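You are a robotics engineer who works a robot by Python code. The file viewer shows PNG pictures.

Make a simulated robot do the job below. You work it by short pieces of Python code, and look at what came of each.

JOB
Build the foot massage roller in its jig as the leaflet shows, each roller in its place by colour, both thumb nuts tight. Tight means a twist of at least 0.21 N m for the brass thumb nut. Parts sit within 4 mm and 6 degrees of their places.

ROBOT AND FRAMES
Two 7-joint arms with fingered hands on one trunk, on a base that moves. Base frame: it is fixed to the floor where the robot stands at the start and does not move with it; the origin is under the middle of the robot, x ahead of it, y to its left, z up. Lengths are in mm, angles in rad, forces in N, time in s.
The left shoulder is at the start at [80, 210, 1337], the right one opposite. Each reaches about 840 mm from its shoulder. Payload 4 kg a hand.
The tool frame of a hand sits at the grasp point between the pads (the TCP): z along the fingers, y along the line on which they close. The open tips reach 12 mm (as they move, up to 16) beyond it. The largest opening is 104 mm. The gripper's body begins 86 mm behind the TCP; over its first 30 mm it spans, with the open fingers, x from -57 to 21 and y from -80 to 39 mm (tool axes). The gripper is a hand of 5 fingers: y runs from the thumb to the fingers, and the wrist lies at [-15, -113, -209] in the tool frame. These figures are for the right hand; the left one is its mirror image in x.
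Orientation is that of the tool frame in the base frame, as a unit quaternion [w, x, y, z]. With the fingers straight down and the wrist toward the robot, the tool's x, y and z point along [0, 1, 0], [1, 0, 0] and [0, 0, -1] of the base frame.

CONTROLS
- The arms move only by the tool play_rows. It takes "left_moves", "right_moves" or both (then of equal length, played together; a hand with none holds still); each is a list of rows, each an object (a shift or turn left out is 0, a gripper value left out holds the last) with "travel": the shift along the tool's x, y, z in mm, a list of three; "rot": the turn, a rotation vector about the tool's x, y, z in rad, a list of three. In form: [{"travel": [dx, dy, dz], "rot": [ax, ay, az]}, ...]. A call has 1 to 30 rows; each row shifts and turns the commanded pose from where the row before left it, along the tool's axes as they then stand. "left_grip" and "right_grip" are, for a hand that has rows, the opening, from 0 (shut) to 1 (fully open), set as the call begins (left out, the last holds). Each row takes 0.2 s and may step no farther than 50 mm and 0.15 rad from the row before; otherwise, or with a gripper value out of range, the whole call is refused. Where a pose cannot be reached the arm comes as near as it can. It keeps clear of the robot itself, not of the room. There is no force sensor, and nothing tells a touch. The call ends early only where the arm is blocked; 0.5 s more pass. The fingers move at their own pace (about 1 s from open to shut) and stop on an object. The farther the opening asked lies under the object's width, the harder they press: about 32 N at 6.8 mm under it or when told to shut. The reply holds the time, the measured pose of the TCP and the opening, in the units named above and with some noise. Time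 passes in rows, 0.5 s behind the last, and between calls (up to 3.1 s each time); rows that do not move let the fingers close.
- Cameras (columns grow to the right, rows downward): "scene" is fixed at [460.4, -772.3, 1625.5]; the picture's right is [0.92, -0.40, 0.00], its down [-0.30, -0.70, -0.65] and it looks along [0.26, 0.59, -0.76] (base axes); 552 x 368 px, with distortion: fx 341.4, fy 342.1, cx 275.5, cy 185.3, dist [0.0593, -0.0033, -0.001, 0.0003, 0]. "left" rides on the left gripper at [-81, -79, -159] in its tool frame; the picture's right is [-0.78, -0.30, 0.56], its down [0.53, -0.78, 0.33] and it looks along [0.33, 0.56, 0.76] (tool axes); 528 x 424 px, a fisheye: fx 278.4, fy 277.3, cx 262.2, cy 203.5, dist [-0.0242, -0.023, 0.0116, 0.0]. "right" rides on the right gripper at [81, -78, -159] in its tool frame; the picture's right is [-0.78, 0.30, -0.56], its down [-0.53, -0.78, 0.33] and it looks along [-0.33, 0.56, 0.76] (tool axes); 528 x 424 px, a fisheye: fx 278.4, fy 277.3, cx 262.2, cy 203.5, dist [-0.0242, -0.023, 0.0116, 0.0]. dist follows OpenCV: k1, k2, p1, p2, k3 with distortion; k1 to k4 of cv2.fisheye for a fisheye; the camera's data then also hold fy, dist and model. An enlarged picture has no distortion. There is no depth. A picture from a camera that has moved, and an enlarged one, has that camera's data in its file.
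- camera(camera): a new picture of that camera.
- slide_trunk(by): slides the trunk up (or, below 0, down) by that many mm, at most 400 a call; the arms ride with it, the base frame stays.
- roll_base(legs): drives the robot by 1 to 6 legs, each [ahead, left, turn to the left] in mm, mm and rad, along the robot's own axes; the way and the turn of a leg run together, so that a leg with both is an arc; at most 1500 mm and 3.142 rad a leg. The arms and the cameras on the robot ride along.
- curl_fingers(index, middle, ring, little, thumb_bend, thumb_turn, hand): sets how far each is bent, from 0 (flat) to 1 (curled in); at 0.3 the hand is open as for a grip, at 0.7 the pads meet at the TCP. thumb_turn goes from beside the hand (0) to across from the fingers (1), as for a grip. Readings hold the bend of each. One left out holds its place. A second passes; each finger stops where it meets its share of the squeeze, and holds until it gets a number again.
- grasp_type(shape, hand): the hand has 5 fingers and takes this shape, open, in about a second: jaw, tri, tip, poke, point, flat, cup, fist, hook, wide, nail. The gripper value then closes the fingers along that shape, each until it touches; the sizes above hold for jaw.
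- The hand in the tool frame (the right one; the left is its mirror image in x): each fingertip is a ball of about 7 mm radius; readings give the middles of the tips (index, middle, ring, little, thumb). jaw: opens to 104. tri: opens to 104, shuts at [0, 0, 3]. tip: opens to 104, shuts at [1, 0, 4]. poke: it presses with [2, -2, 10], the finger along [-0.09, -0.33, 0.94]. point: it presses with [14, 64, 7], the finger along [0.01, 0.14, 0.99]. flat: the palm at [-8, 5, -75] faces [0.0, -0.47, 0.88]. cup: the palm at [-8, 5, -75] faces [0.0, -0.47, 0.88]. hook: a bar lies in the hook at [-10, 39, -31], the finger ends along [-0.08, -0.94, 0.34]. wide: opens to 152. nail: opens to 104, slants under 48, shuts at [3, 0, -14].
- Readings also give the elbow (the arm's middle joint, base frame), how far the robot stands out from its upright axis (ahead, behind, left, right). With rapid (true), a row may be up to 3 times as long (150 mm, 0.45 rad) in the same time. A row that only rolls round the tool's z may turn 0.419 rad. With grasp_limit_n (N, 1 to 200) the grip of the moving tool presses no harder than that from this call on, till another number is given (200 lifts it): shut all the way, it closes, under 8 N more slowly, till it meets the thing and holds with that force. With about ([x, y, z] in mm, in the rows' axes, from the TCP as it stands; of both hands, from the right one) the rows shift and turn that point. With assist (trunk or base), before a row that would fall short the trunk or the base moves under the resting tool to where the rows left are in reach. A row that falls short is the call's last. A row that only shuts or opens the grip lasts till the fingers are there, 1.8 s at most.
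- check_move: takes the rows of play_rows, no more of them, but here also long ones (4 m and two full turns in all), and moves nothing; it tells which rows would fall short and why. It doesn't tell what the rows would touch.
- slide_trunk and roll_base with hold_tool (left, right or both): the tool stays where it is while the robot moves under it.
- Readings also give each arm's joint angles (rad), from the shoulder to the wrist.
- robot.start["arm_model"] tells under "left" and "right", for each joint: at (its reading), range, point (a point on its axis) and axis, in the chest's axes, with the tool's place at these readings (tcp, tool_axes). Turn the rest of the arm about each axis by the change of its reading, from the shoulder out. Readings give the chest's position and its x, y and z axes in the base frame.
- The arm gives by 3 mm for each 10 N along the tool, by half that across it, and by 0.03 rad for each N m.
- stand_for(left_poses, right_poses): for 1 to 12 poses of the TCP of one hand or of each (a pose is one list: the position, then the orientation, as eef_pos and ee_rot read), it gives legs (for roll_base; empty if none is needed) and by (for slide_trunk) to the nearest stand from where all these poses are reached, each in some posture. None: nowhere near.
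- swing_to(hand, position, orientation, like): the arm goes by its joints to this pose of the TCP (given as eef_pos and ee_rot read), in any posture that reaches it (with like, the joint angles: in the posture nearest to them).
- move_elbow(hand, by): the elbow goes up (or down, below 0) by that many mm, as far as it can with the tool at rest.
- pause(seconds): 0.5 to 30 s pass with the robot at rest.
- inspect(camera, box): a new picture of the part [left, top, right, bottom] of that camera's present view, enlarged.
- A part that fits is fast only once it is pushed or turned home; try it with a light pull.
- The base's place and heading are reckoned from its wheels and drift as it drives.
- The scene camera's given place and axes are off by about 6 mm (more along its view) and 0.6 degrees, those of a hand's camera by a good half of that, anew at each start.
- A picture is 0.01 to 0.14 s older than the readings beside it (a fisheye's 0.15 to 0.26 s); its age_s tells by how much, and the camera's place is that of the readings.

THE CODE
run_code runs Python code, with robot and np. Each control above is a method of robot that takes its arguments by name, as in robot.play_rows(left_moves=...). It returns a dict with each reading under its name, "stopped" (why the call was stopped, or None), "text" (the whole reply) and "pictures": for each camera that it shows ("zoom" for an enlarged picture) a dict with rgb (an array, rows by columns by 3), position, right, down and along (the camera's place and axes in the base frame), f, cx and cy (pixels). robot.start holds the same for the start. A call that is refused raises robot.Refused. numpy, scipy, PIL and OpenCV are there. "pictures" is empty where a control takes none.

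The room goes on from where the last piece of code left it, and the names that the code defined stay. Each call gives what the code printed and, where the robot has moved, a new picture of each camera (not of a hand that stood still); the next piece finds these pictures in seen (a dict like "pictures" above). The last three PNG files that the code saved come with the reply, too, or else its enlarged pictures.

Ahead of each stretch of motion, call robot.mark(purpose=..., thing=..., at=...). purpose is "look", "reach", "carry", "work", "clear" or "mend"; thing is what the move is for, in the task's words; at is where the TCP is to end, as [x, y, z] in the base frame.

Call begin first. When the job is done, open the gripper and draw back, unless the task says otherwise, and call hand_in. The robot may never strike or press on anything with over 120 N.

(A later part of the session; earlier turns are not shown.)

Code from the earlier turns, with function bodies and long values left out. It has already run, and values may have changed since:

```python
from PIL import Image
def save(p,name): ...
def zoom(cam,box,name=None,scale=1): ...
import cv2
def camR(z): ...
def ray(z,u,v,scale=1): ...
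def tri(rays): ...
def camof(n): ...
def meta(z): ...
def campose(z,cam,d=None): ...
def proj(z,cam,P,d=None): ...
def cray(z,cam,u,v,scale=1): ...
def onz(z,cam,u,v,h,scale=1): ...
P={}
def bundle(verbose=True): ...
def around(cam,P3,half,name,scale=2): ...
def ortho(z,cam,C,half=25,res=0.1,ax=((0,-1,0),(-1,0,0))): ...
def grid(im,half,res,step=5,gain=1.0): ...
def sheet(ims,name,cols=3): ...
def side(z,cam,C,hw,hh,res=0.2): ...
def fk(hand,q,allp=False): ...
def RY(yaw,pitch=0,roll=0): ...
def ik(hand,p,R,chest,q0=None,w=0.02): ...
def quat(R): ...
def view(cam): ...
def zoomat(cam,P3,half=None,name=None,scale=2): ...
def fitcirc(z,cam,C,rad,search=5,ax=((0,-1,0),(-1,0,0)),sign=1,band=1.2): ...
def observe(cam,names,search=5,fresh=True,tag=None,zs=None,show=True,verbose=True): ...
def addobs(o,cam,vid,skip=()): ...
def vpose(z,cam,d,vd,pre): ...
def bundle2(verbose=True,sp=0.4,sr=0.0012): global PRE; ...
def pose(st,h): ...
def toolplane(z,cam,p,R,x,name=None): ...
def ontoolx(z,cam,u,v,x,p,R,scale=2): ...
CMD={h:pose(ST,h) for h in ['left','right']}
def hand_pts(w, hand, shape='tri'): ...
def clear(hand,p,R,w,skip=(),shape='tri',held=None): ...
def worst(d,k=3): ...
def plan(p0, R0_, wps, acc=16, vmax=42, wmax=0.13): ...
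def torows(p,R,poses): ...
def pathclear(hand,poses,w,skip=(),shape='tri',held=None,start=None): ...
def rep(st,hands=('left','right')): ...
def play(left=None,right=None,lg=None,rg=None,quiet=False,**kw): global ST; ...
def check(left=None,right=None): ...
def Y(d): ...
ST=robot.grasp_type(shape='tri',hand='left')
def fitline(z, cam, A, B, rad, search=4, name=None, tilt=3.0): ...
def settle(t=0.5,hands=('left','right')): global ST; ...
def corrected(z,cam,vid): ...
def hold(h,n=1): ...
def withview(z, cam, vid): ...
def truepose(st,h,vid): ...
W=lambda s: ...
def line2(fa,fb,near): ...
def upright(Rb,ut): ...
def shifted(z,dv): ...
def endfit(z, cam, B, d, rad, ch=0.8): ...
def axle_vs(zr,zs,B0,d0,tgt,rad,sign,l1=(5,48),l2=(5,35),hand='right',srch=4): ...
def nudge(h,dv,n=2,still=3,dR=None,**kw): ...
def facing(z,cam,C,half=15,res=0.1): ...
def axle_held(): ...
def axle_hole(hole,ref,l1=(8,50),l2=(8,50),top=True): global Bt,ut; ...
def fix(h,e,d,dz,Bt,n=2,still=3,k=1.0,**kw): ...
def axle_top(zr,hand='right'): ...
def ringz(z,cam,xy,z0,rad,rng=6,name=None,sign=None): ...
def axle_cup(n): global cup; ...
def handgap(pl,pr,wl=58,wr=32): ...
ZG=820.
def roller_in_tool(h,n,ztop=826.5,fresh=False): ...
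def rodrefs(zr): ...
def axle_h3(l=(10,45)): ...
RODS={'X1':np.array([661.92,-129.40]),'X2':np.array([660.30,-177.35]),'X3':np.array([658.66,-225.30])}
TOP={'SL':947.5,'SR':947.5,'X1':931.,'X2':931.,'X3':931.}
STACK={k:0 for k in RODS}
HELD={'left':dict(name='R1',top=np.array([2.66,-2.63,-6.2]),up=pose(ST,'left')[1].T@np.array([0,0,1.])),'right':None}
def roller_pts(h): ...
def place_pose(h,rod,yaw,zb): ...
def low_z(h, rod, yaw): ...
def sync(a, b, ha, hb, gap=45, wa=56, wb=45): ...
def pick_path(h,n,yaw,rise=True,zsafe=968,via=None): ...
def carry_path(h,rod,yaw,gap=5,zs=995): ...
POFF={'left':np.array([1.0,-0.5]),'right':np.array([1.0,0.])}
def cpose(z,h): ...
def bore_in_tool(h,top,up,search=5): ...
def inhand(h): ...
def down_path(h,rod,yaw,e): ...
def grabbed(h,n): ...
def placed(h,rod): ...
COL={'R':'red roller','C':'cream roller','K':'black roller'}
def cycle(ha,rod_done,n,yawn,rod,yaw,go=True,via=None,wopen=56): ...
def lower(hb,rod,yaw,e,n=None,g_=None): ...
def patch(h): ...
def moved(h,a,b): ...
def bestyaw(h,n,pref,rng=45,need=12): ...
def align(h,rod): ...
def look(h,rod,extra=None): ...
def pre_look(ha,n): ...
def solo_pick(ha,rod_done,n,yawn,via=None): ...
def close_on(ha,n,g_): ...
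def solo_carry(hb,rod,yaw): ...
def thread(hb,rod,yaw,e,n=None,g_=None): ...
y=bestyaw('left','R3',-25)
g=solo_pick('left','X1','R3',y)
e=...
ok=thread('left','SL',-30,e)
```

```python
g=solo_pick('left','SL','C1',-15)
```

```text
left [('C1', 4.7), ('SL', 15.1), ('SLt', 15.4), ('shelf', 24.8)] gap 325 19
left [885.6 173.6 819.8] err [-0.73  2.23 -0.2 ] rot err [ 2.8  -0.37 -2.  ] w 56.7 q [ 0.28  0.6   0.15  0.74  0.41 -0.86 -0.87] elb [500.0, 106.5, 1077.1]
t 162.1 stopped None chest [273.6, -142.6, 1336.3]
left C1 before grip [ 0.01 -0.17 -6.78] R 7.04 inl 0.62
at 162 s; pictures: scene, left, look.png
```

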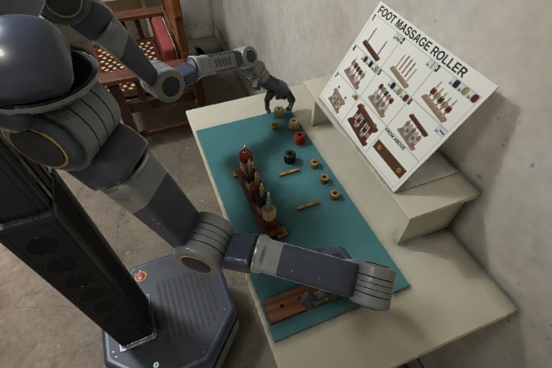

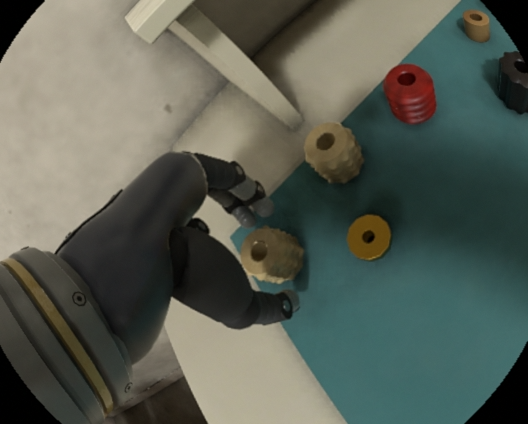

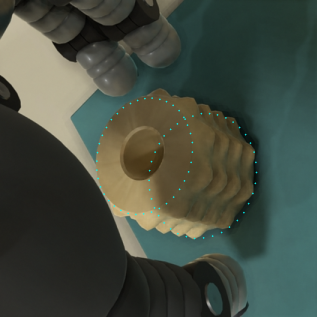

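```python
view('left'); zN1=zoomat('left',P['N1']-[0,0,5],40,'n1.png',1)
Pw,rr,inl,sc,vis=fitcirc(zN1,'left',P['N1'],4.4,5); print(Pw,rr,inl)
im=close_on('left','C1',g)
if 26<ST['left_grip_width']<40: e=solo_carry('left','X1',-30)
```

```text
[844.61 113.69 806.12] 4.3537881755505285 1.0
left [885.8 171.7 820.2] err [-0.53  0.33  0.2 ] rot err [ 2.8  -0.37 -2.  ] w 31.0 q [ 0.28  0.6   0.15  0.75  0.4  -0.86 -0.87] elb [500.0, 107.0, 1077.6]
t 165.1 stopped None chest [273.7, -142.6, 1336.3]
left C1 held at [ 0.98 -2.18 -6.43] R 7.04 inl 0.57 w 31.0
left [('X1t', 11.7), ('SLt', 18.7), ('X1', 20.8), ('SLr', 24.0)] gap 287 15
left [ 660.1 -130.7  965.7] err [-3.23  0.62  0.13] rot err [1.85 0.24 0.03] w 30.5 q [-0.29  0.02 -0.25  1.97 -0.01 -1.34  0.01] elb [338.9, 76.0, 1033.5]
t 168.8 stopped None chest [272.8, -141.7, 1337.0]
   X1 off -2.80 tilt -11 r 6.11 sc 0.97
   X2 off -0.31 tilt 14 r 6.01 sc 0.96
   X3 off -1.35 tilt 0 r 6.15 sc 0.97
   SL no fit 0.37 3.8
   SR off -1.20 tilt -0 r 6.00 sc 0.77
  shift [-0.04 -1.62] res [-0.09 -0.04  0.06 -0.04]
  in hand [ 0.8  -1.95 -6.43] moved [-0.18  0.24 -0.  ] R 6.86 inl 0.74
   scene rod -1.87 -2.47 6.06 0.75
  rod top off [-2.31  0.8 ] foot - rod tip [-0.23  0.08  5.21]
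at 169 s; pictures: scene, left, n1.png.png, look.png
```

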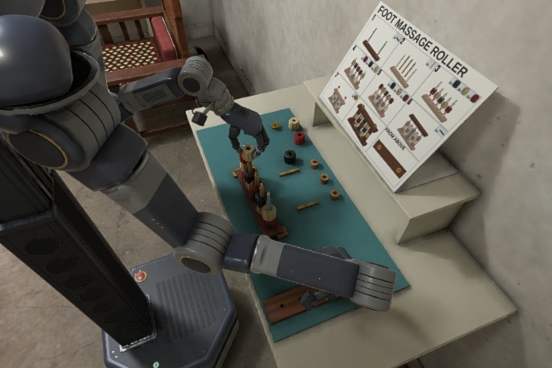

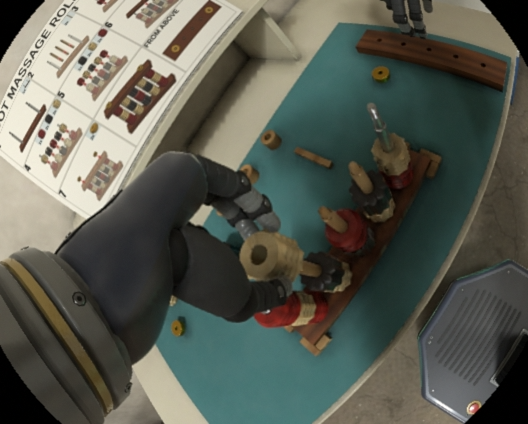

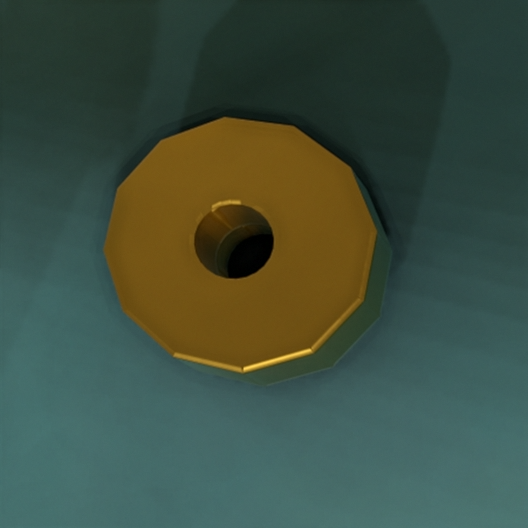

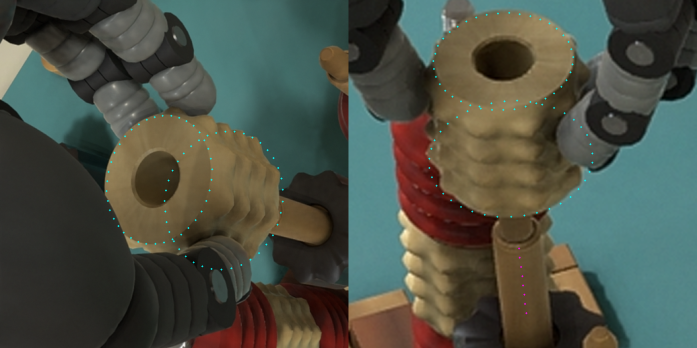

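```python
END=np.zeros(2)
def down_path(h,rod,yaw,e):
    pc,Rc=CMD[h]; zb,w=low_z(h,rod,yaw); foot=TOP[rod]+e[2]; c=pc-[e[0],e[1],0]
    z=lambda f:c+[0,0,f-foot]
    W=[(z(max(TOP[rod]+2,foot-4)),Rc,10,2),(z(911),Rc,15,3),(z(zb)+np.r_[END,0],Rc,22)]
    print('  down to foot',zb,w); return plan(pc,Rc,W,acc=12)
END=np.array([2.3,-0.8])
ok=thread('left','X1',-30,e); print(ok); END=np.zeros(2)
view('left'); s=dict(STACK); STACK['X1']=3; align('left','X2'); STACK.update(s)
```

```text
down to foot 879.9 [('SLt', 10.7), ('X1t', 14.8)]
left [ 664.5 -130.5  911.4] err [-1.36  1.7   2.14] rot err [ 2.59  2.98 -1.7 ] w 30.5 q [-0.27 -0.05 -0.24  1.83 -0.01 -1.14 -0.01] elb [320.8, 82.0, 1036.9]
t 170.3 stopped None chest [272.7, -141.7, 1337.0]
roller moved in hand [-0.18  0.18  0.97]
True
   X2 off 0.56 tilt 15 r 6.00 sc 0.95
   X3 off -0.55 tilt 0 r 6.15 sc 0.97
   SR off -0.65 tilt -0 r 5.95 sc 0.82
   SL no fit 0.32 3.72
  shift [-0.29 -0.58] res [-0.09  0.07 -0.04]
at 170 s; pictures: scene, left, low.png
```

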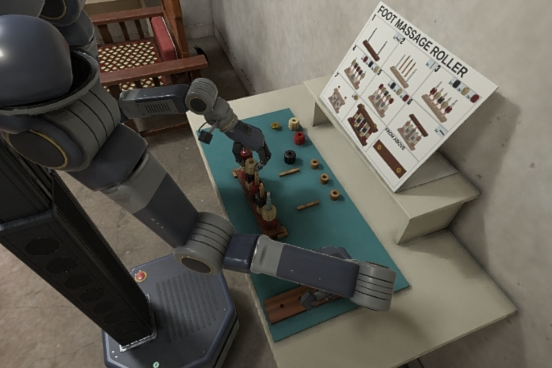

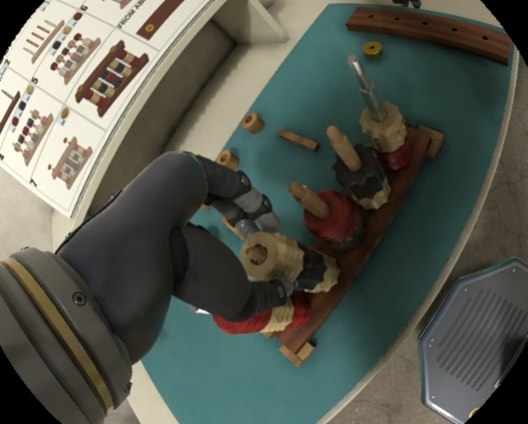

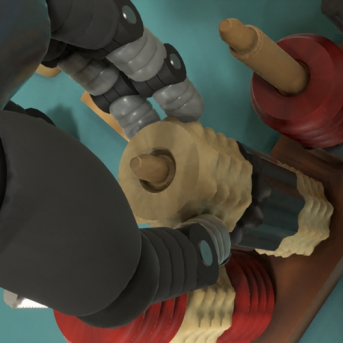

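```python
g=solo_pick('left','X1','K3',-30)
```

```text
left [('K3', 5.5), ('SLt', 13.0), ('SLr', 15.6), ('X1t', 16.0)] gap 276 15
left [821.  -61.7 822.4] err [-2.74 -0.75  2.4 ] rot err [ 5.47 -1.46 -1.71] w 56.3 q [-0.08  0.34 -0.1   1.12  0.3  -0.85 -0.46] elb [432.0, 61.6, 1046.8]
t 174.8 stopped None chest [273.3, -141.6, 1337.0]
left K3 before grip [ 3.22  0.48 -5.16] R 6.79 inl 0.88
at 175 s; pictures: scene, left, look.png
```

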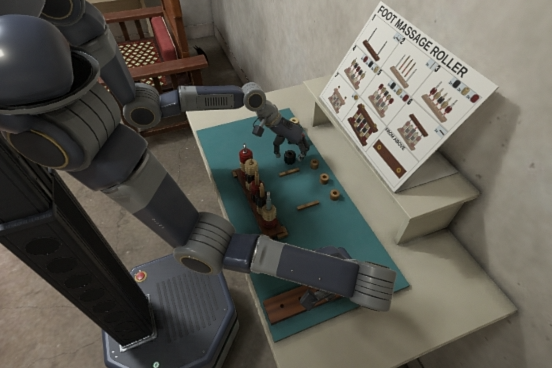

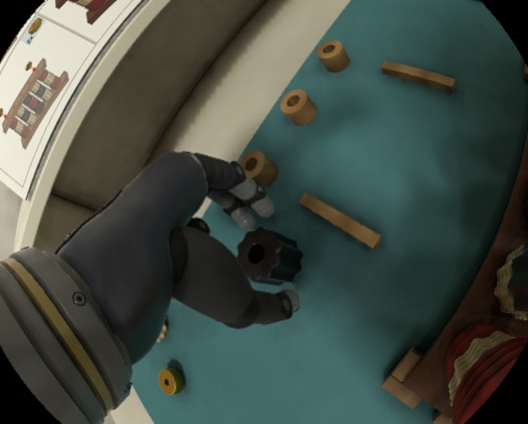

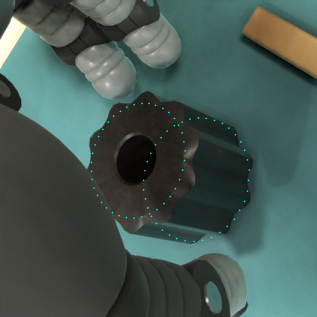

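```python
im=close_on('left','K3',g)
if 26<ST['left_grip_width']<40: e=solo_carry('left','X2',-30)
```

```text
left [823.9 -60.6 820.1] err [-2.77 -0.76  0.1 ] rot err [ 6.2   1.27 -1.71] w 33.7 q [-0.08  0.35 -0.1   1.1   0.31 -0.85 -0.47] elb [438.1, 62.4, 1047.3]
t 176.3 stopped None chest [273.0, -143.0, 1336.7]
left K3 held at [ 1.79 -4.94 -6.56] R 6.77 inl 0.85 w 33.7
left [('X2t', 11.6), ('X2', 20.7), ('X1r', 24.0), ('X1t', 25.6)] gap 239 12
left [ 663.  -178.6  966.9] err [-0.69  2.73  1.49] rot err [0.07 1.82 0.03] w 30.3 q [-0.4   0.12 -0.3   1.88 -0.09 -1.35  0.18] elb [369.9, 68.3, 1036.5]
t 179.4 stopped None chest [272.5, -143.3, 1336.7]
   X2 off 0.20 tilt 15 r 6.03 sc 0.97
   X3 off -1.52 tilt -6 r 6.15 sc 0.95
   SR off -0.75 tilt -0 r 6.05 sc 0.85
   SL off -1.60 tilt -0 r 3.80 sc 0.81
  shift [ 0.89 -1.32] res [ 0.09  0.08 -0.05 -0.07]
  in hand [ 2.11 -4.08 -6.56] moved [ 0.33  0.86 -0.  ] R 6.75 inl 0.83
   scene rod 1.39 1.52 6.02 0.9
  rod top off [ 0.96 -1.83] foot - rod tip [-0.96  3.34  5.82]
at 179 s; pictures: scene, left, look.png
```

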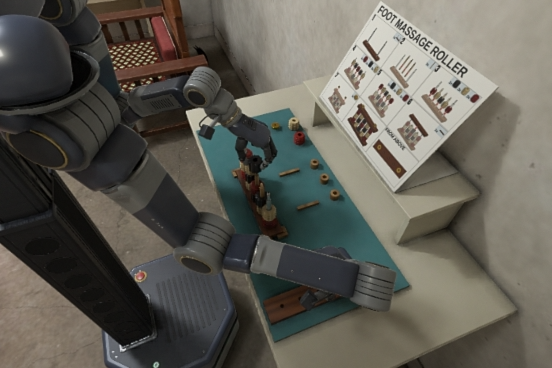

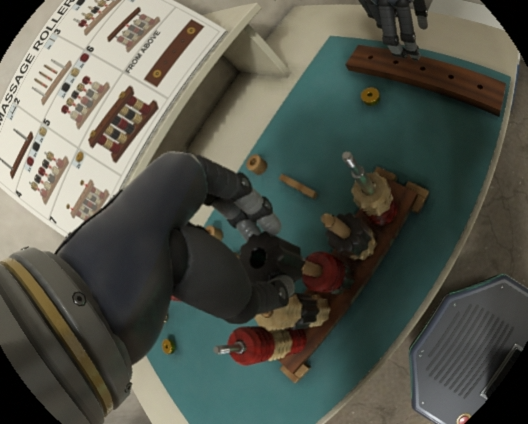

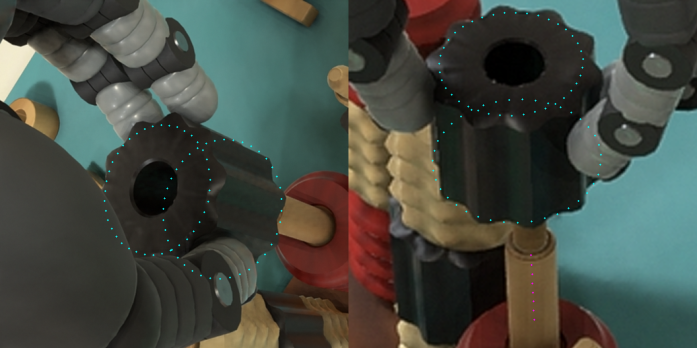

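```python
view('left'); zl=zoom('left',[225,210,325,310],None); view('scene'); zs=zoomat('scene',np.r_[RODS['X2'],945],46)
g_=lambda im:(255*(im/255.)**0.55).astype(np.uint8)
p,R=cpose(zl,'left'); H=HELD['left']; top=p+R@H['top']; up=R@H['up']; print(top,up)
def ring(im,z,cam,C,up,rad,col,off=(0,0),sc=1):
    e1=np.cross(up,[1,0,0]); e1/=np.linalg.norm(e1); e2=np.cross(e1,up); th=np.linspace(0,2*np.pi,48)
    for uv in proj(z,cam,C+rad*(np.cos(th)[:,None]*e1+np.sin(th)[:,None]*e2)):
        cv2.circle(im,(int(round((uv[0]-off[0]+.5)*sc-.5)),int(round((uv[1]-off[1]+.5)*sc-.5))),1,col,-1)
a=cv2.resize(g_(zl['rgb']),None,fx=1.4,fy=1.4,interpolation=cv2.INTER_CUBIC)
for dz in (-2,-34): ring(a,zl,'left',top+up*dz,up,19.2,(0,255,255),sc=1.4)
b=cv2.resize(g_(zs['rgb'][96:281,186:371]),None,fx=4,fy=4,interpolation=cv2.INTER_CUBIC)
for dz in (-2,-34): ring(b,zs,'scene',top+[0.89,-1.32,0]+up*dz,up,19.2,(0,255,255),(186,96),4)
print(a.shape,b.shape)
Image.fromarray(np.hstack([a[:739],b[:739]])).save('look.png')
```

```text
[ 659.32 -174.52  972.99] [-0.  0.  1.]
(739, 739, 3) (740, 740, 3)
at 179 s; pictures: look.png
```

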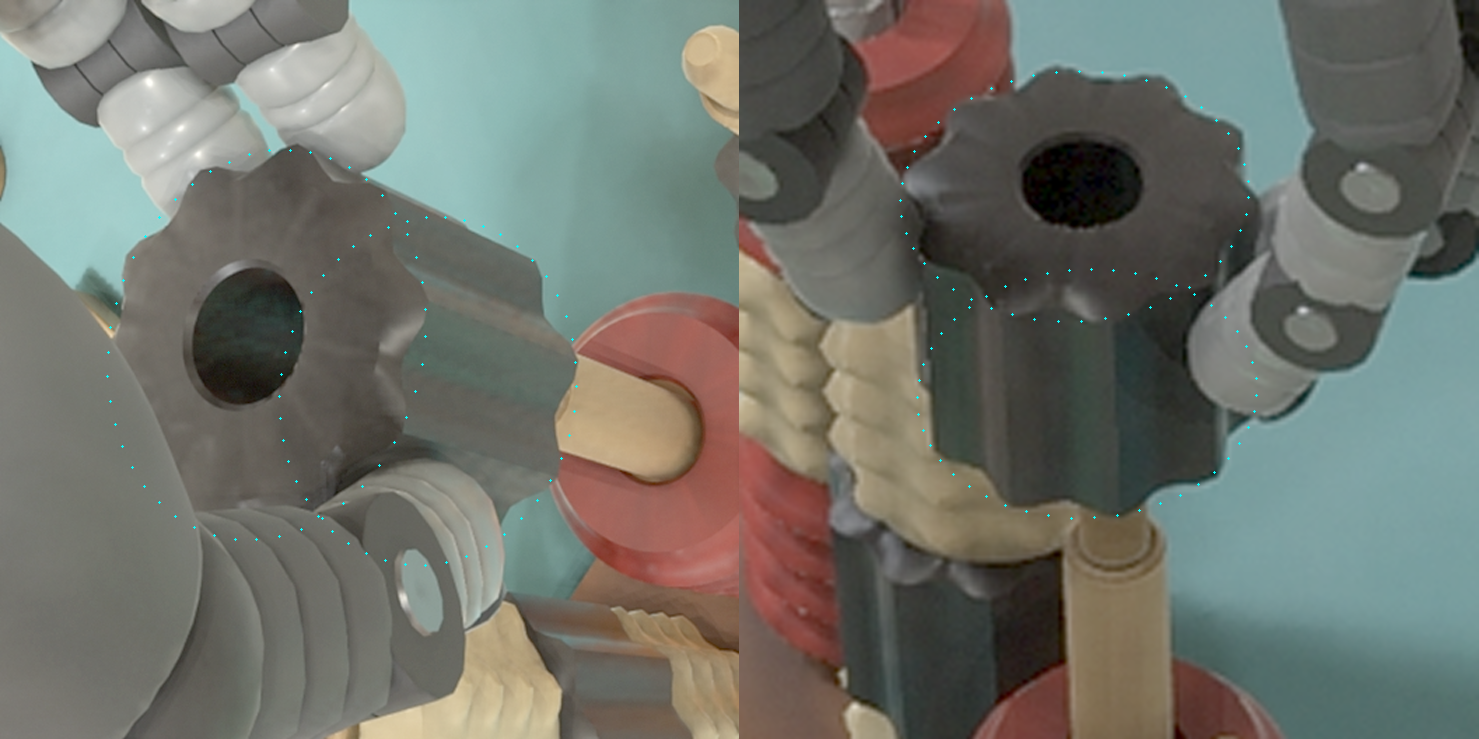

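```python
END=np.array([-0.8,1.5])
ok=thread('left','X2',-30,e); print(ok); END=np.zeros(2)
```

```text
down to foot 879.9 [('X2t', 14.3), ('X2', 14.5)]
left [ 661.5 -183.7  909.6] err [-2.34 -0.53  1.11] rot err [0.07 1.82 0.03] w 30.6 q [-0.39  0.05 -0.31  1.74 -0.11 -1.15  0.2 ] elb [349.7, 74.4, 1035.0]
t 181.2 stopped None chest [273.1, -141.7, 1337.0]
roller moved in hand [-0.53  0.35  0.59]
True
at 181 s; pictures: scene, left, low.png
```

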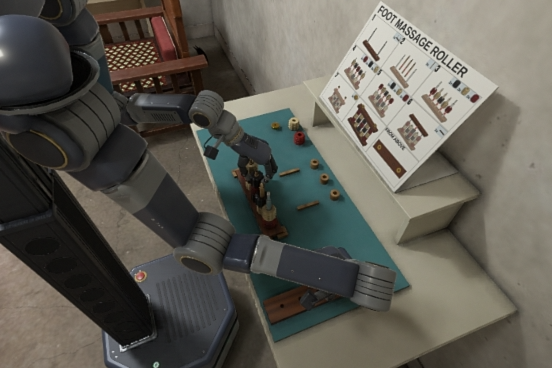

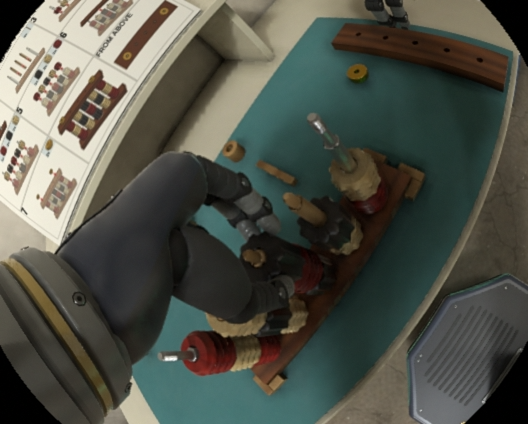

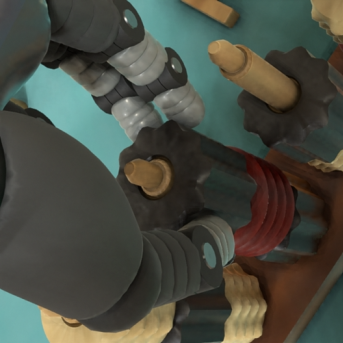

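```python
for y in (-55,-45,-40,-30,-15,0): print(y,worst(clear('left',np.r_[P['C2'][:2],ZG],Y(y),56,skip=['C2','mat'])))
g=solo_pick('left','X2','C2',-42)
```

```text
-55 [('panelL', 2.5), ('shelf', 13.0), ('N1', 20.5)]
-45 [('panelL', 7.9), ('N1', 16.2), ('shelf', 16.4)]
-40 [('panelL', 11.6), ('N1', 14.5), ('shelf', 18.0)]
-30 [('panelL', 7.8), ('N1', 12.5), ('shelf', 21.5)]
-15 [('panelL', 5.6), ('N1', 13.2), ('shelf', 26.1)]
0 [('panelL', 6.4), ('N1', 17.8), ('shelf', 29.4)]
left [('shelf', -21.2), ('C2', 4.4), ('panelL', 8.5), ('leaflet', 13.7)] gap 226 19
NOT RUN
at 181 s; pictures: none, as the robot has not moved
```

```python
h='left'; pa=pick_path(h,'C2',-40)
for p_,R_ in pa: print(np.round(p_),worst(clear(h,p_,R_,56,skip=['mat']),2))
for dz in (0,10,20,30,40,50,62): print(dz,worst(clear(h,pa[-1][0]+[0,0,dz],pa[-1][1],56,skip=['mat']),3))
```

```text
[ 664. -183.  917.] [('X2r', 2.2), ('X2', 15.7)]
[ 664. -183.  940.] [('X2r', 16.8), ('X2t', 18.6)]
[ 670. -176.  974.] [('X2t', 38.6), ('X1t', 43.0)]
[ 698. -145.  973.] [('X1t', 31.7), ('SLt', 38.8)]
[ 726. -115.  973.] [('SLt', 30.4), ('SLr', 49.4)]
[754. -84. 973.] [('SLt', 55.4), ('SLr', 62.3)]
[782. -54. 971.] [('SLr', 90.1), ('SLt', 91.9)]
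[808. -25. 962.] [('shelf', 81.6), ('leaflet', 93.7)]
[831.   0. 946.] [('shelf', 55.7), ('leaflet', 71.4)]
[853.  24. 928.] [('shelf', 31.9), ('leaflet', 46.3)]
[875.  49. 910.] [('shelf', 10.4), ('leaflet', 29.0)]
[897.  73. 891.] [('shelf', -10.3), ('leaflet', 13.4)]
[908.  85. 868.] [('shelf', -19.9), ('panelL', 10.1)]
[908.  86. 847.] [('shelf', -6.7), ('panelL', 10.0)]
[908.  86. 828.] [('C2', 4.4), ('panelL', 10.0)]
[908.  86. 820.] [('C2', 4.4), ('panelL', 10.0)]
0 [('C2', 4.4), ('panelL', 10.0), ('N1', 15.5)]
10 [('C2', 4.5), ('shelf', 8.5), ('panelL', 10.0)]
20 [('shelf', -0.3), ('C2', 8.2), ('panelL', 10.0)]
30 [('shelf', -9.0), ('panelL', 10.0), ('C2', 15.8)]
40 [('shelf', -15.4), ('panelL', 10.0), ('C2', 24.7)]
50 [('shelf', -20.0), ('panelL', 10.0), ('leaflet', 21.6)]
62 [('shelf', -14.4), ('panelL', 12.1), ('leaflet', 16.5)]
at 181 s; pictures: none, as the robot has not moved
```

```python
res=[]
for y in range(-50,51,10):
    Rn=Y(y); t=np.r_[P['C2'][:2]+POFF['left'],ZG]-Rn@[0.8,-0.5,0]
    for ang in range(130,261,10):
        u=np.array([np.cos(np.radians(ang)),np.sin(np.radians(ang)),0])
        for d1,z1 in [(0,20),(8,22),(15,22),(25,24),(35,26),(35,32)]:
            W_=[t,t+u*d1+[0,0,z1],t+u*(d1+35)+[0,0,z1+22],t+u*(d1+80)+[0,0,z1+70]]
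            best={}
            for a,b in zip(W_,W_[1:]):
                for s in np.linspace(0,1,5):
                    for n,v in clear('left',a+(b-a)*s,Rn,56,skip=['mat','rail','top','leaflet2','panelR','SL','SR','X1','X2','X3','X1t','X2t','X3t','X2r','X3r','SRr','SRt','N2','A3cup','A2cup']).items(): best[n]=min(best.get(n,1e9),v)
            c2=best.pop('C2'); res.append((min(min(best.values()),c2*2.5),y,ang,d1,z1,round(c2,1),worst(best,3)))
res.sort(key=lambda r:-r[0])
for r in res[:14]: print(r)
print()
for y in range(-50,51,10): print(next(r for r in res if r[1]==y))
```

```text
(np.float64(18.09544102238442), 40, 130, 35, 26, np.float64(8.0), [('shelf', 18.1), ('R2', 21.6), ('panelL', 21.9)])
(np.float64(18.09544102238442), 40, 130, 35, 32, np.float64(8.0), [('shelf', 18.1), ('R2', 21.6), ('panelL', 21.9)])
(np.float64(17.65817276107298), 40, 130, 25, 24, np.float64(7.8), [('shelf', 17.7), ('R2', 21.6), ('panelL', 21.9)])
(np.float64(16.75777260099581), 40, 140, 35, 32, np.float64(6.7), [('shelf', 18.1), ('R2', 21.6), ('panelL', 21.9)])
(np.float64(15.467167656485401), 40, 140, 15, 22, np.float64(7.1), [('shelf', 15.5), ('R2', 21.6), ('panelL', 21.9)])
(np.float64(15.314537624188995), 40, 140, 25, 24, np.float64(6.1), [('shelf', 18.1), ('R2', 21.6), ('panelL', 21.9)])
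(np.float64(14.858807105936215), 40, 140, 35, 26, np.float64(5.9), [('shelf', 18.1), ('R2', 21.6), ('panelL', 21.9)])
(np.float64(14.286327737042296), 40, 130, 15, 22, np.float64(7.8), [('shelf', 14.3), ('R2', 21.6), ('panelL', 21.9)])
(np.float64(13.997908654072262), 40, 150, 15, 22, np.float64(5.6), [('shelf', 16.5), ('R2', 21.6), ('panelL', 21.9)])
(np.float64(13.603320873181769), 30, 130, 15, 22, np.float64(7.4), [('panelL', 13.6), ('shelf', 13.6), ('R2', 27.6)])
(np.float64(13.603320873181769), 30, 130, 25, 24, np.float64(6.7), [('panelL', 13.6), ('shelf', 16.9), ('R2', 27.6)])
(np.float64(13.603320873181769), 30, 130, 35, 26, np.float64(6.5), [('panelL', 13.6), ('shelf', 20.5), ('N1', 26.0)])
(np.float64(13.603320873181769), 30, 130, 35, 32, np.float64(7.2), [('panelL', 13.6), ('shelf', 17.5), ('R2', 27.6)])
(np.float64(13.603320873181769), 30, 140, 15, 22, np.float64(6.1), [('panelL', 13.6), ('shelf', 14.8), ('R2', 27.6)])

(np.float64(3.4360268187804266), -50, 180, 15, 22, np.float64(4.3), [('panelL', 3.4), ('shelf', 3.5), ('N1', 18.4)])
(np.float64(10.0452684305112), -40, 210, 35, 26, np.float64(4.4), [('panelL', 10.0), ('R2', 10.2), ('shelf', 10.4)])
(np.float64(6.715822178902709), -30, 130, 15, 22, np.float64(2.9), [('panelL', 6.7), ('shelf', 8.0), ('N1', 13.8)])
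(np.float64(4.709177559491025), -20, 130, 0, 20, np.float64(5.0), [('panelL', 4.7), ('shelf', 5.2), ('N1', 14.0)])
(np.float64(4.246705637303037), -10, 130, 0, 20, np.float64(5.4), [('panelL', 4.2), ('shelf', 8.1), ('N1', 16.0)])
(np.float64(4.856620115235771), 0, 130, 0, 20, np.float64(5.8), [('panelL', 4.9), ('shelf', 9.4), ('N1', 19.6)])
(np.float64(4.5074100013910225), 10, 130, 0, 20, np.float64(6.3), [('panelL', 4.5), ('shelf', 8.6), ('N1', 24.4)])
(np.float64(6.9182635349324), 20, 130, 0, 20, np.float64(6.9), [('panelL', 6.9), ('shelf', 8.2), ('N1', 29.9)])
(np.float64(13.603320873181769), 30, 130, 15, 22, np.float64(7.4), [('panelL', 13.6), ('shelf', 13.6), ('R2', 27.6)])
(np.float64(18.09544102238442), 40, 130, 35, 26, np.float64(8.0), [('shelf', 18.1), ('R2', 21.6), ('panelL', 21.9)])
(np.float64(4.758910805772636), 50, 130, 0, 20, np.float64(8.2), [('shelf', 4.8), ('leaflet', 7.0), ('R2', 16.6)])
at 181 s; pictures: none, as the robot has not moved
```

```python
h='left'; pc,Rc=CMD[h]; Rn=Y(-40); t=np.r_[P['C2'][:2]+POFF[h],ZG]-Rn@[0.8,-0.5,0]
u=np.array([np.cos(np.radians(210)),np.sin(np.radians(210)),0])
W_=[(np.r_[pc[:2],974],Rc,42,14),(np.r_[pc[:2]+[70,95],972],Rn,42,45),(t+u*72+[0,0,50],Rn,38,25),(t+u*35+[0,0,27],Rn,26,10),(t,Rn,18)]
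pa=hold(h,3)+plan(pc,Rc,W_)
ca=pathclear(h,pa,56,skip=['mat','X2r']); print(ca,len(pa))
if ca[0][1]>3.5:
    robot.mark(purpose='reach',thing=COL['C'],at=[float(x) for x in t])
    play(left=pa+[pa[-1]]*2,lg=56); g=pre_look(h,'C2')
```

```text
[('C2', 4.4), ('shelf', 9.9), ('panelL', 10.0), ('R2', 10.4)] 19
left [905.5  86.1 820.3] err [-2.98  0.35  0.3 ] rot err [-0.85  1.81 -3.52] w 55.8 q [ 0.2   0.77  0.07  0.47  0.6  -0.93 -1.24] elb [543.8, 100.4, 1104.6]
t 187.3 stopped None chest [273.8, -141.3, 1336.5]
left C2 before grip [ 3.13 -0.37 -7.05] R 6.89 inl 0.65
at 187 s; pictures: scene, left, look.png
```

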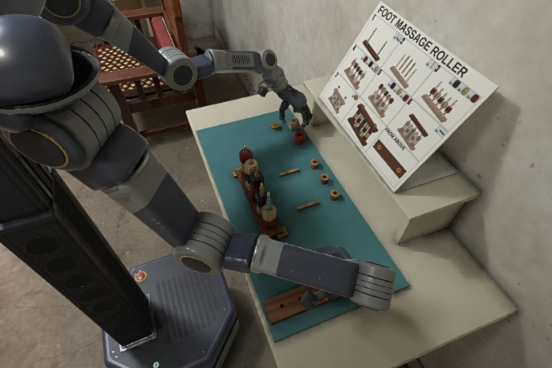

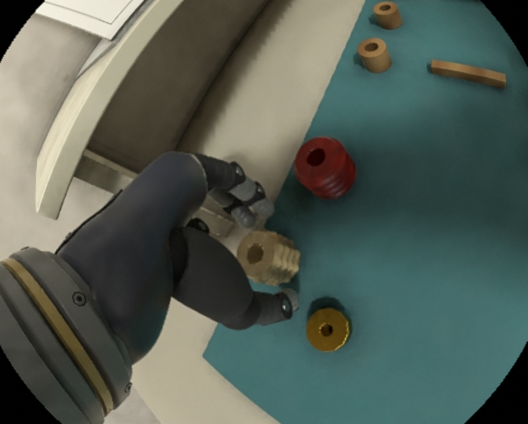

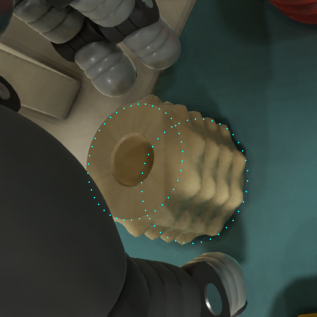

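```python
FIRST=None
def carry_path(h,rod,yaw,gap=5,zs=995):
    pc,Rc=CMD[h]; pt,Rn=place_pose(h,rod,yaw,TOP[rod]+gap); dv=pt[:2]-pc[:2]; L=np.linalg.norm(dv); u=dv/L
    zs=max(zs,pt[2]+10)
    w=[(pc+[0,0,62],Rc,36,22)] if FIRST is None else [(pc+d,Rc,v,b) for d,v,b in FIRST]
    w+=[(np.r_[pt[:2]-u*min(70,L*.85),zs],Rn,42,35),(np.r_[pt[:2],zs],Rn,30,12),(pt,Rn,14)]
    return plan(pc,Rc,w)
im=close_on('left','C2',g)
FIRST=[(u*35+[0,0,27],26,10),(u*78+[0,0,58],38,25)]
if 26<ST['left_grip_width']<40: e=solo_carry('left','X3',-30)
FIRST=None
```

```text
left [908.4  87.7 818.9] err [-2.44  0.89 -1.1 ] rot err [-0.85  1.81 -3.52] w 31.4 q [ 0.2   0.79  0.07  0.45  0.6  -0.92 -1.25] elb [547.8, 104.1, 1111.8]
t 188.8 stopped None chest [273.7, -141.3, 1336.5]
left C2 held at [-0.42 -3.89 -7.44] R 6.79 inl 0.58 w 31.4
left [('shelf', 8.4), ('panelL', 9.5), ('X3t', 11.8), ('R2', 15.1)] gap 195 16
left [ 657.8 -225.9  964.6] err [-4.42  0.98  0.05] rot err [ 1.24  1.27 -4.44] w 29.6 q [-0.5   0.22 -0.34  1.77 -0.13 -1.36  0.32] elb [397.1, 49.4, 1038.8]
t 193.3 stopped None chest [273.8, -142.8, 1337.2]
   X3 off -2.92 tilt -12 r 6.03 sc 0.97
   SR off -2.50 tilt 0 r 6.00 sc 0.84
  shift [-0.74 -2.35] res [ 0.06 -0.07]
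  in hand [-0.09 -3.   -7.44] moved [ 0.33  0.88 -0.  ] R 6.78 inl 0.69
   scene rod -0.83 -1.2 6.04 0.95
  rod top off [-0.94  0.93] foot - rod tip [-2.32 -1.46  5.03]
at 193 s; pictures: scene, left, look.png
```

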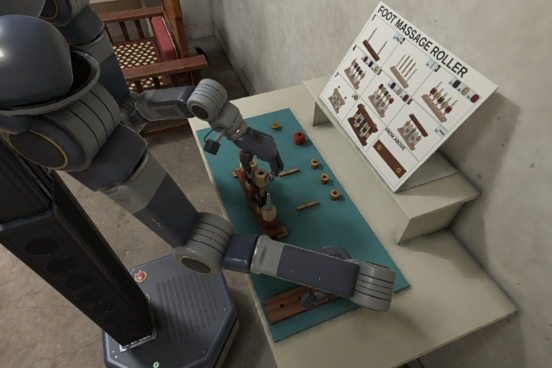

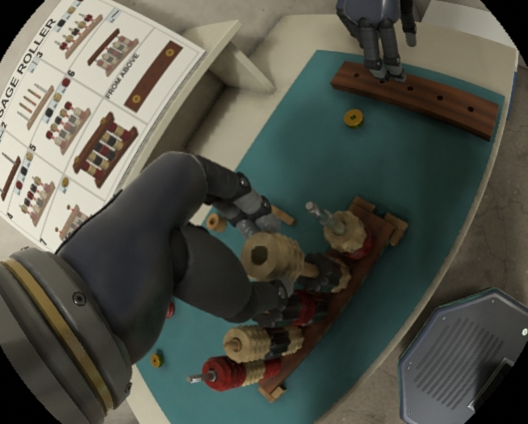

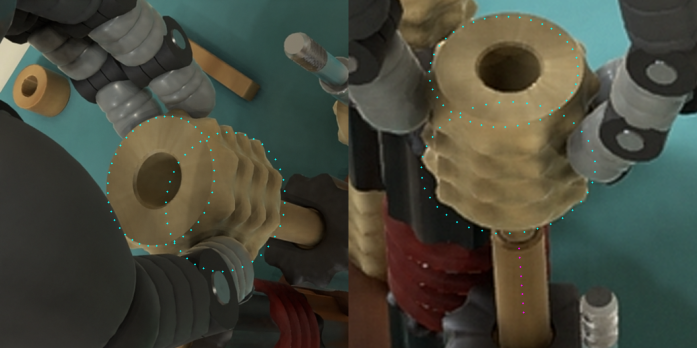

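```python
END=np.array([0.8,-0.8])
ok=thread('left','X3',-30,e); print(ok); END=np.zeros(2)
h='left'
for y in (-50,-40,-30,-20,-10):
    t=np.r_[P['R2'][:2]+POFF[h],ZG]-Y(y)@[0.8,-0.5,0]
    print(y,[worst(clear(h,t+[0,0,dz],Y(y),56,skip=['mat','R2']),1) for dz in (0,20,40,60)])
```

```text
down to foot 879.9 [('X2r', 14.9), ('X3', 15.5)]
left [ 664.4 -224.   909.9] err [-0.94  2.22  1.48] rot err [ 2.97  2.27 -4.44] w 29.3 q [-0.48  0.15 -0.33  1.64 -0.15 -1.17  0.32] elb [377.3, 61.5, 1036.1]
t 194.6 stopped None chest [273.8, -142.7, 1337.2]
roller moved in hand [-2.28  0.18  0.91]
True
-50 [[('shelf', 20.7)], [('shelf', 4.3)], [('shelf', -12.0)], [('shelf', -15.0)]]
-40 [[('shelf', 23.5)], [('shelf', 6.5)], [('shelf', -10.0)], [('shelf', -13.2)]]
-30 [[('shelf', 26.3)], [('shelf', 8.9)], [('shelf', -8.1)], [('shelf', -9.1)]]
-20 [[('shelf', 29.2)], [('shelf', 11.7)], [('shelf', -3.3)], [('shelf', -3.7)]]
-10 [[('shelf', 32.3)], [('shelf', 14.9)], [('shelf', 3.1)], [('shelf', -1.4)]]
at 195 s; pictures: scene, left, low.png
```

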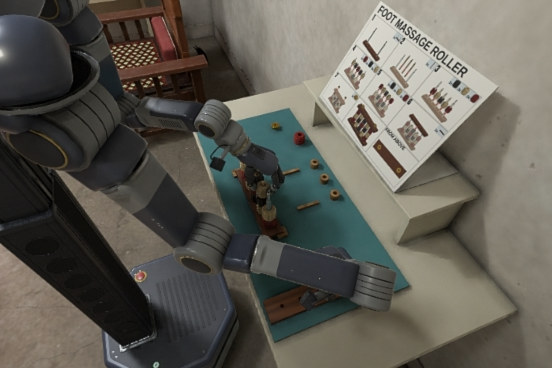

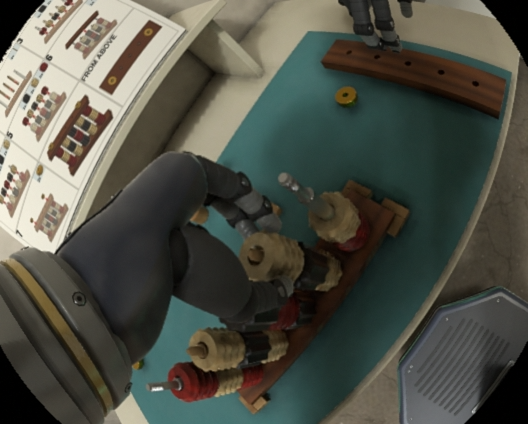

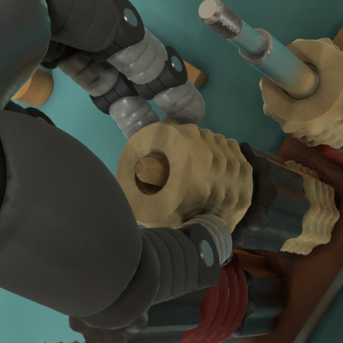

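```python
h='left'; placed(h,'X3'); pc,Rc=CMD[h]; Rn=Y(-30); t=np.r_[P['R2'][:2]+POFF[h]+[1.5,0.5],ZG]-Rn@[0.8,-0.5,0]
u=np.array([np.cos(np.radians(225)),np.sin(np.radians(225)),0])
W_=[(np.r_[pc[:2],974],Rc,42,14),(np.r_[pc[:2]+[70,70],972],Rn,42,45),(t+u*72+[0,0,54],Rn,38,25),(t+u*35+[0,0,29],Rn,26,10),(t,Rn,18)]
pa=hold(h,3)+plan(pc,Rc,W_)
ca=pathclear(h,pa,56,skip=['mat','X3r']); print(ca,len(pa),min(handgap(x,CMD['right'],56,56) for x in pa))
if ca[0][1]>3.5:
    robot.mark(purpose='reach',thing=COL['R'],at=[float(x) for x in t])
    play(left=pa+[pa[-1]]*2,lg=56); g=pre_look(h,'R2')
```

```text
[('R2', 3.9), ('X2r', 12.5), ('X3', 15.4), ('shelf', 16.4)] 18 183.70112636016052
left [894.9   9.3 820.3] err [ 0.4 -0.6  0.3] rot err [ 2.46  3.73 -4.44] w 55.5 q [ 0.05  0.6  -0.04  0.75  0.46 -0.83 -0.76] elb [503.5, 77.8, 1079.1]
t 199.8 stopped None chest [273.4, -141.9, 1336.9]
left R2 before grip [-0.24 -3.95 -6.43] R 6.84 inl 0.79
at 200 s; pictures: scene, left, look.png
```

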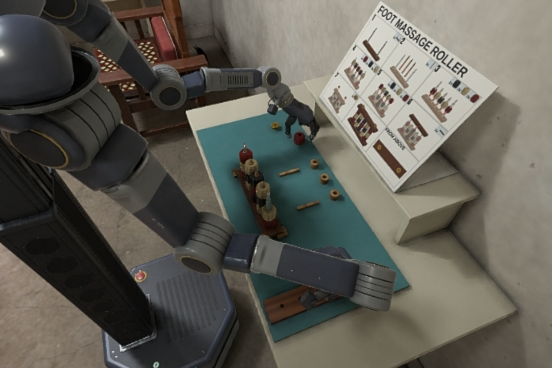

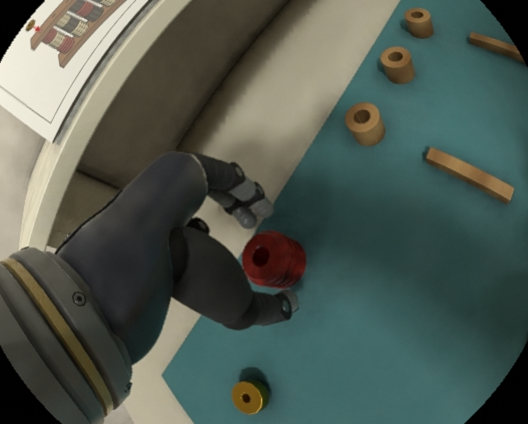

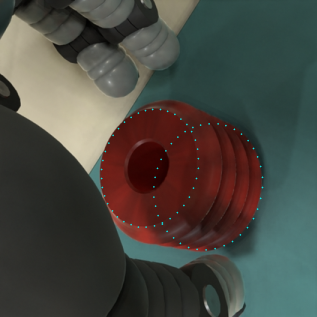

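```python
im=close_on('left','R2',g)
FIRST=[(u*33+[0,0,29],26,10),(u*76+[0,0,62],38,25)]
if 26<ST['left_grip_width']<40:
    check(left=carry_path('left','SR',-30))
    e=solo_carry('left','SR',-30)
FIRST=None
```

```text
left [891.6  10.8 819.5] err [-0.26  0.57 -0.5 ] rot err [ 2.46  3.73 -4.44] w 31.6 q [ 0.05  0.59 -0.04  0.76  0.46 -0.83 -0.76] elb [500.7, 74.2, 1075.9]
t 201.3 stopped None chest [273.5, -141.9, 1336.9]
left R2 held at [ 1.02 -5.19 -6.78] R 6.80 inl 0.81 w 31.6
every row is in reach
left fingertips at the last pose, as now bent (base frame): [[669.0, -293.0, 977.0], [681.0, -280.0, 978.0], [665.0, -251.0, 1037.0], [670.0, -241.0, 1044.0], [633.0, -261.0, 979.0]]
left [('SRt', 11.7), ('shelf', 17.7), ('leaflet', 31.6), ('X3t', 33.9)] gap 155 14
left [ 659.3 -275.3  980.9] err [-1.68  1.41 -0.8 ] rot err [ 2.21 -2.28 -4.44] w 29.2 q [-0.61  0.36 -0.37  1.66 -0.15 -1.41  0.45] elb [431.9, 21.7, 1051.7]
t 204.8 stopped None chest [272.9, -142.0, 1336.1]
   SR off -1.40 tilt -0 r 6.00 sc 0.76
  shift [ 0.42 -1.3 ] res [-0.03]
  in hand [ 2.64 -4.14 -6.78] moved [ 1.62  1.04 -0.  ] R 7.17 inl 0.71
  rod top off [-0.01  0.03] foot - rod tip [0.58 2.46 3.81]
at 205 s; pictures: scene, left, look.png
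```

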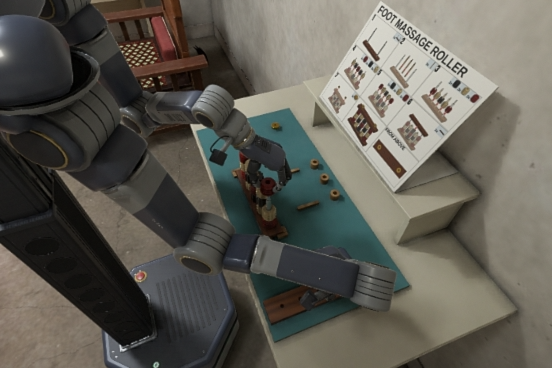

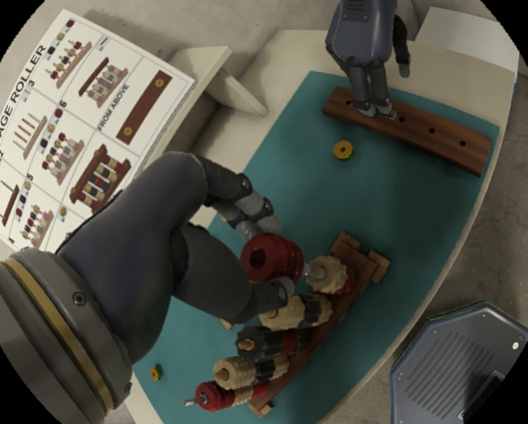

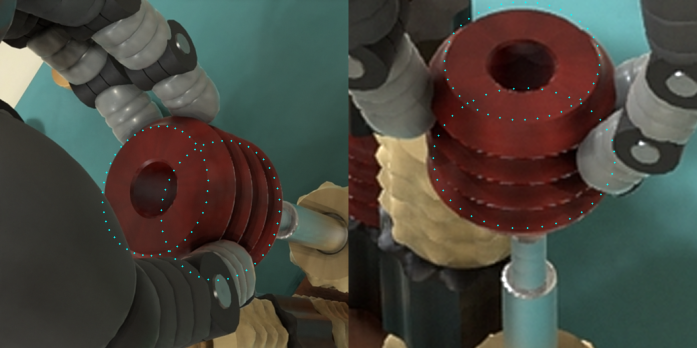

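```python
e=np.array([-0.3,2.2,3.9])
ok=thread('left','SR',-30,e); print(ok)
```

```text
down to foot 879.9 [('SRt', 11.1), ('SR', 14.5)]
left [ 658.9 -278.3  908.9] err [-2.38  0.61 -1.3 ] rot err [ 1.21 -0.54 -4.44] w 29.1 q [-0.6   0.28 -0.38  1.51 -0.19 -1.19  0.49] elb [410.0, 39.2, 1043.1]
t 206.4 stopped None chest [273.1, -141.8, 1336.1]
roller moved in hand [-0.53  0.7   0.87]
True
at 206 s; pictures: scene, left, low.png
```

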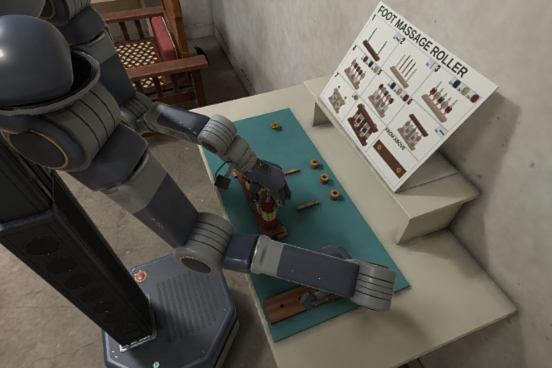

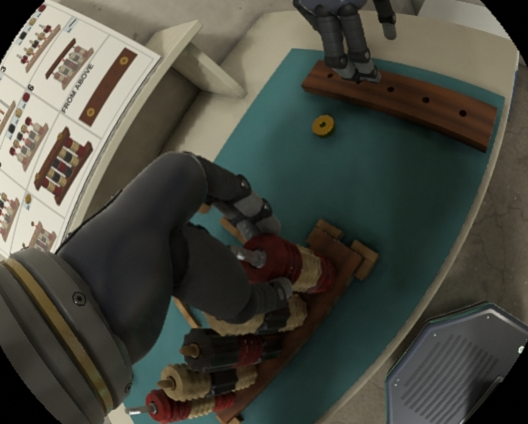

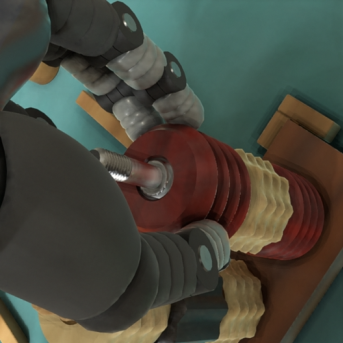

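```python
view('scene'); a=zoom('scene',[318,80,428,190],None)['rgb']; print(a.shape)
Image.fromarray(cv2.resize(a,None,fx=2,fy=2,interpolation=cv2.INTER_CUBIC)).save('leaf.png')
view('left'); b=zoom('left',[20,30,160,170],None)['rgb']; Image.fromarray(cv2.resize(b,None,fx=1.6,fy=1.6,interpolation=cv2.INTER_CUBIC)).save('leaf2.png')
z=view('right'); Image.fromarray(cv2.resize(z['rgb'],None,fx=2,fy=2,interpolation=cv2.INTER_CUBIC)).save('r.png')
```

```text
(372, 552, 3)
at 206 s; pictures: leaf.png, leaf2.png, r.png
```

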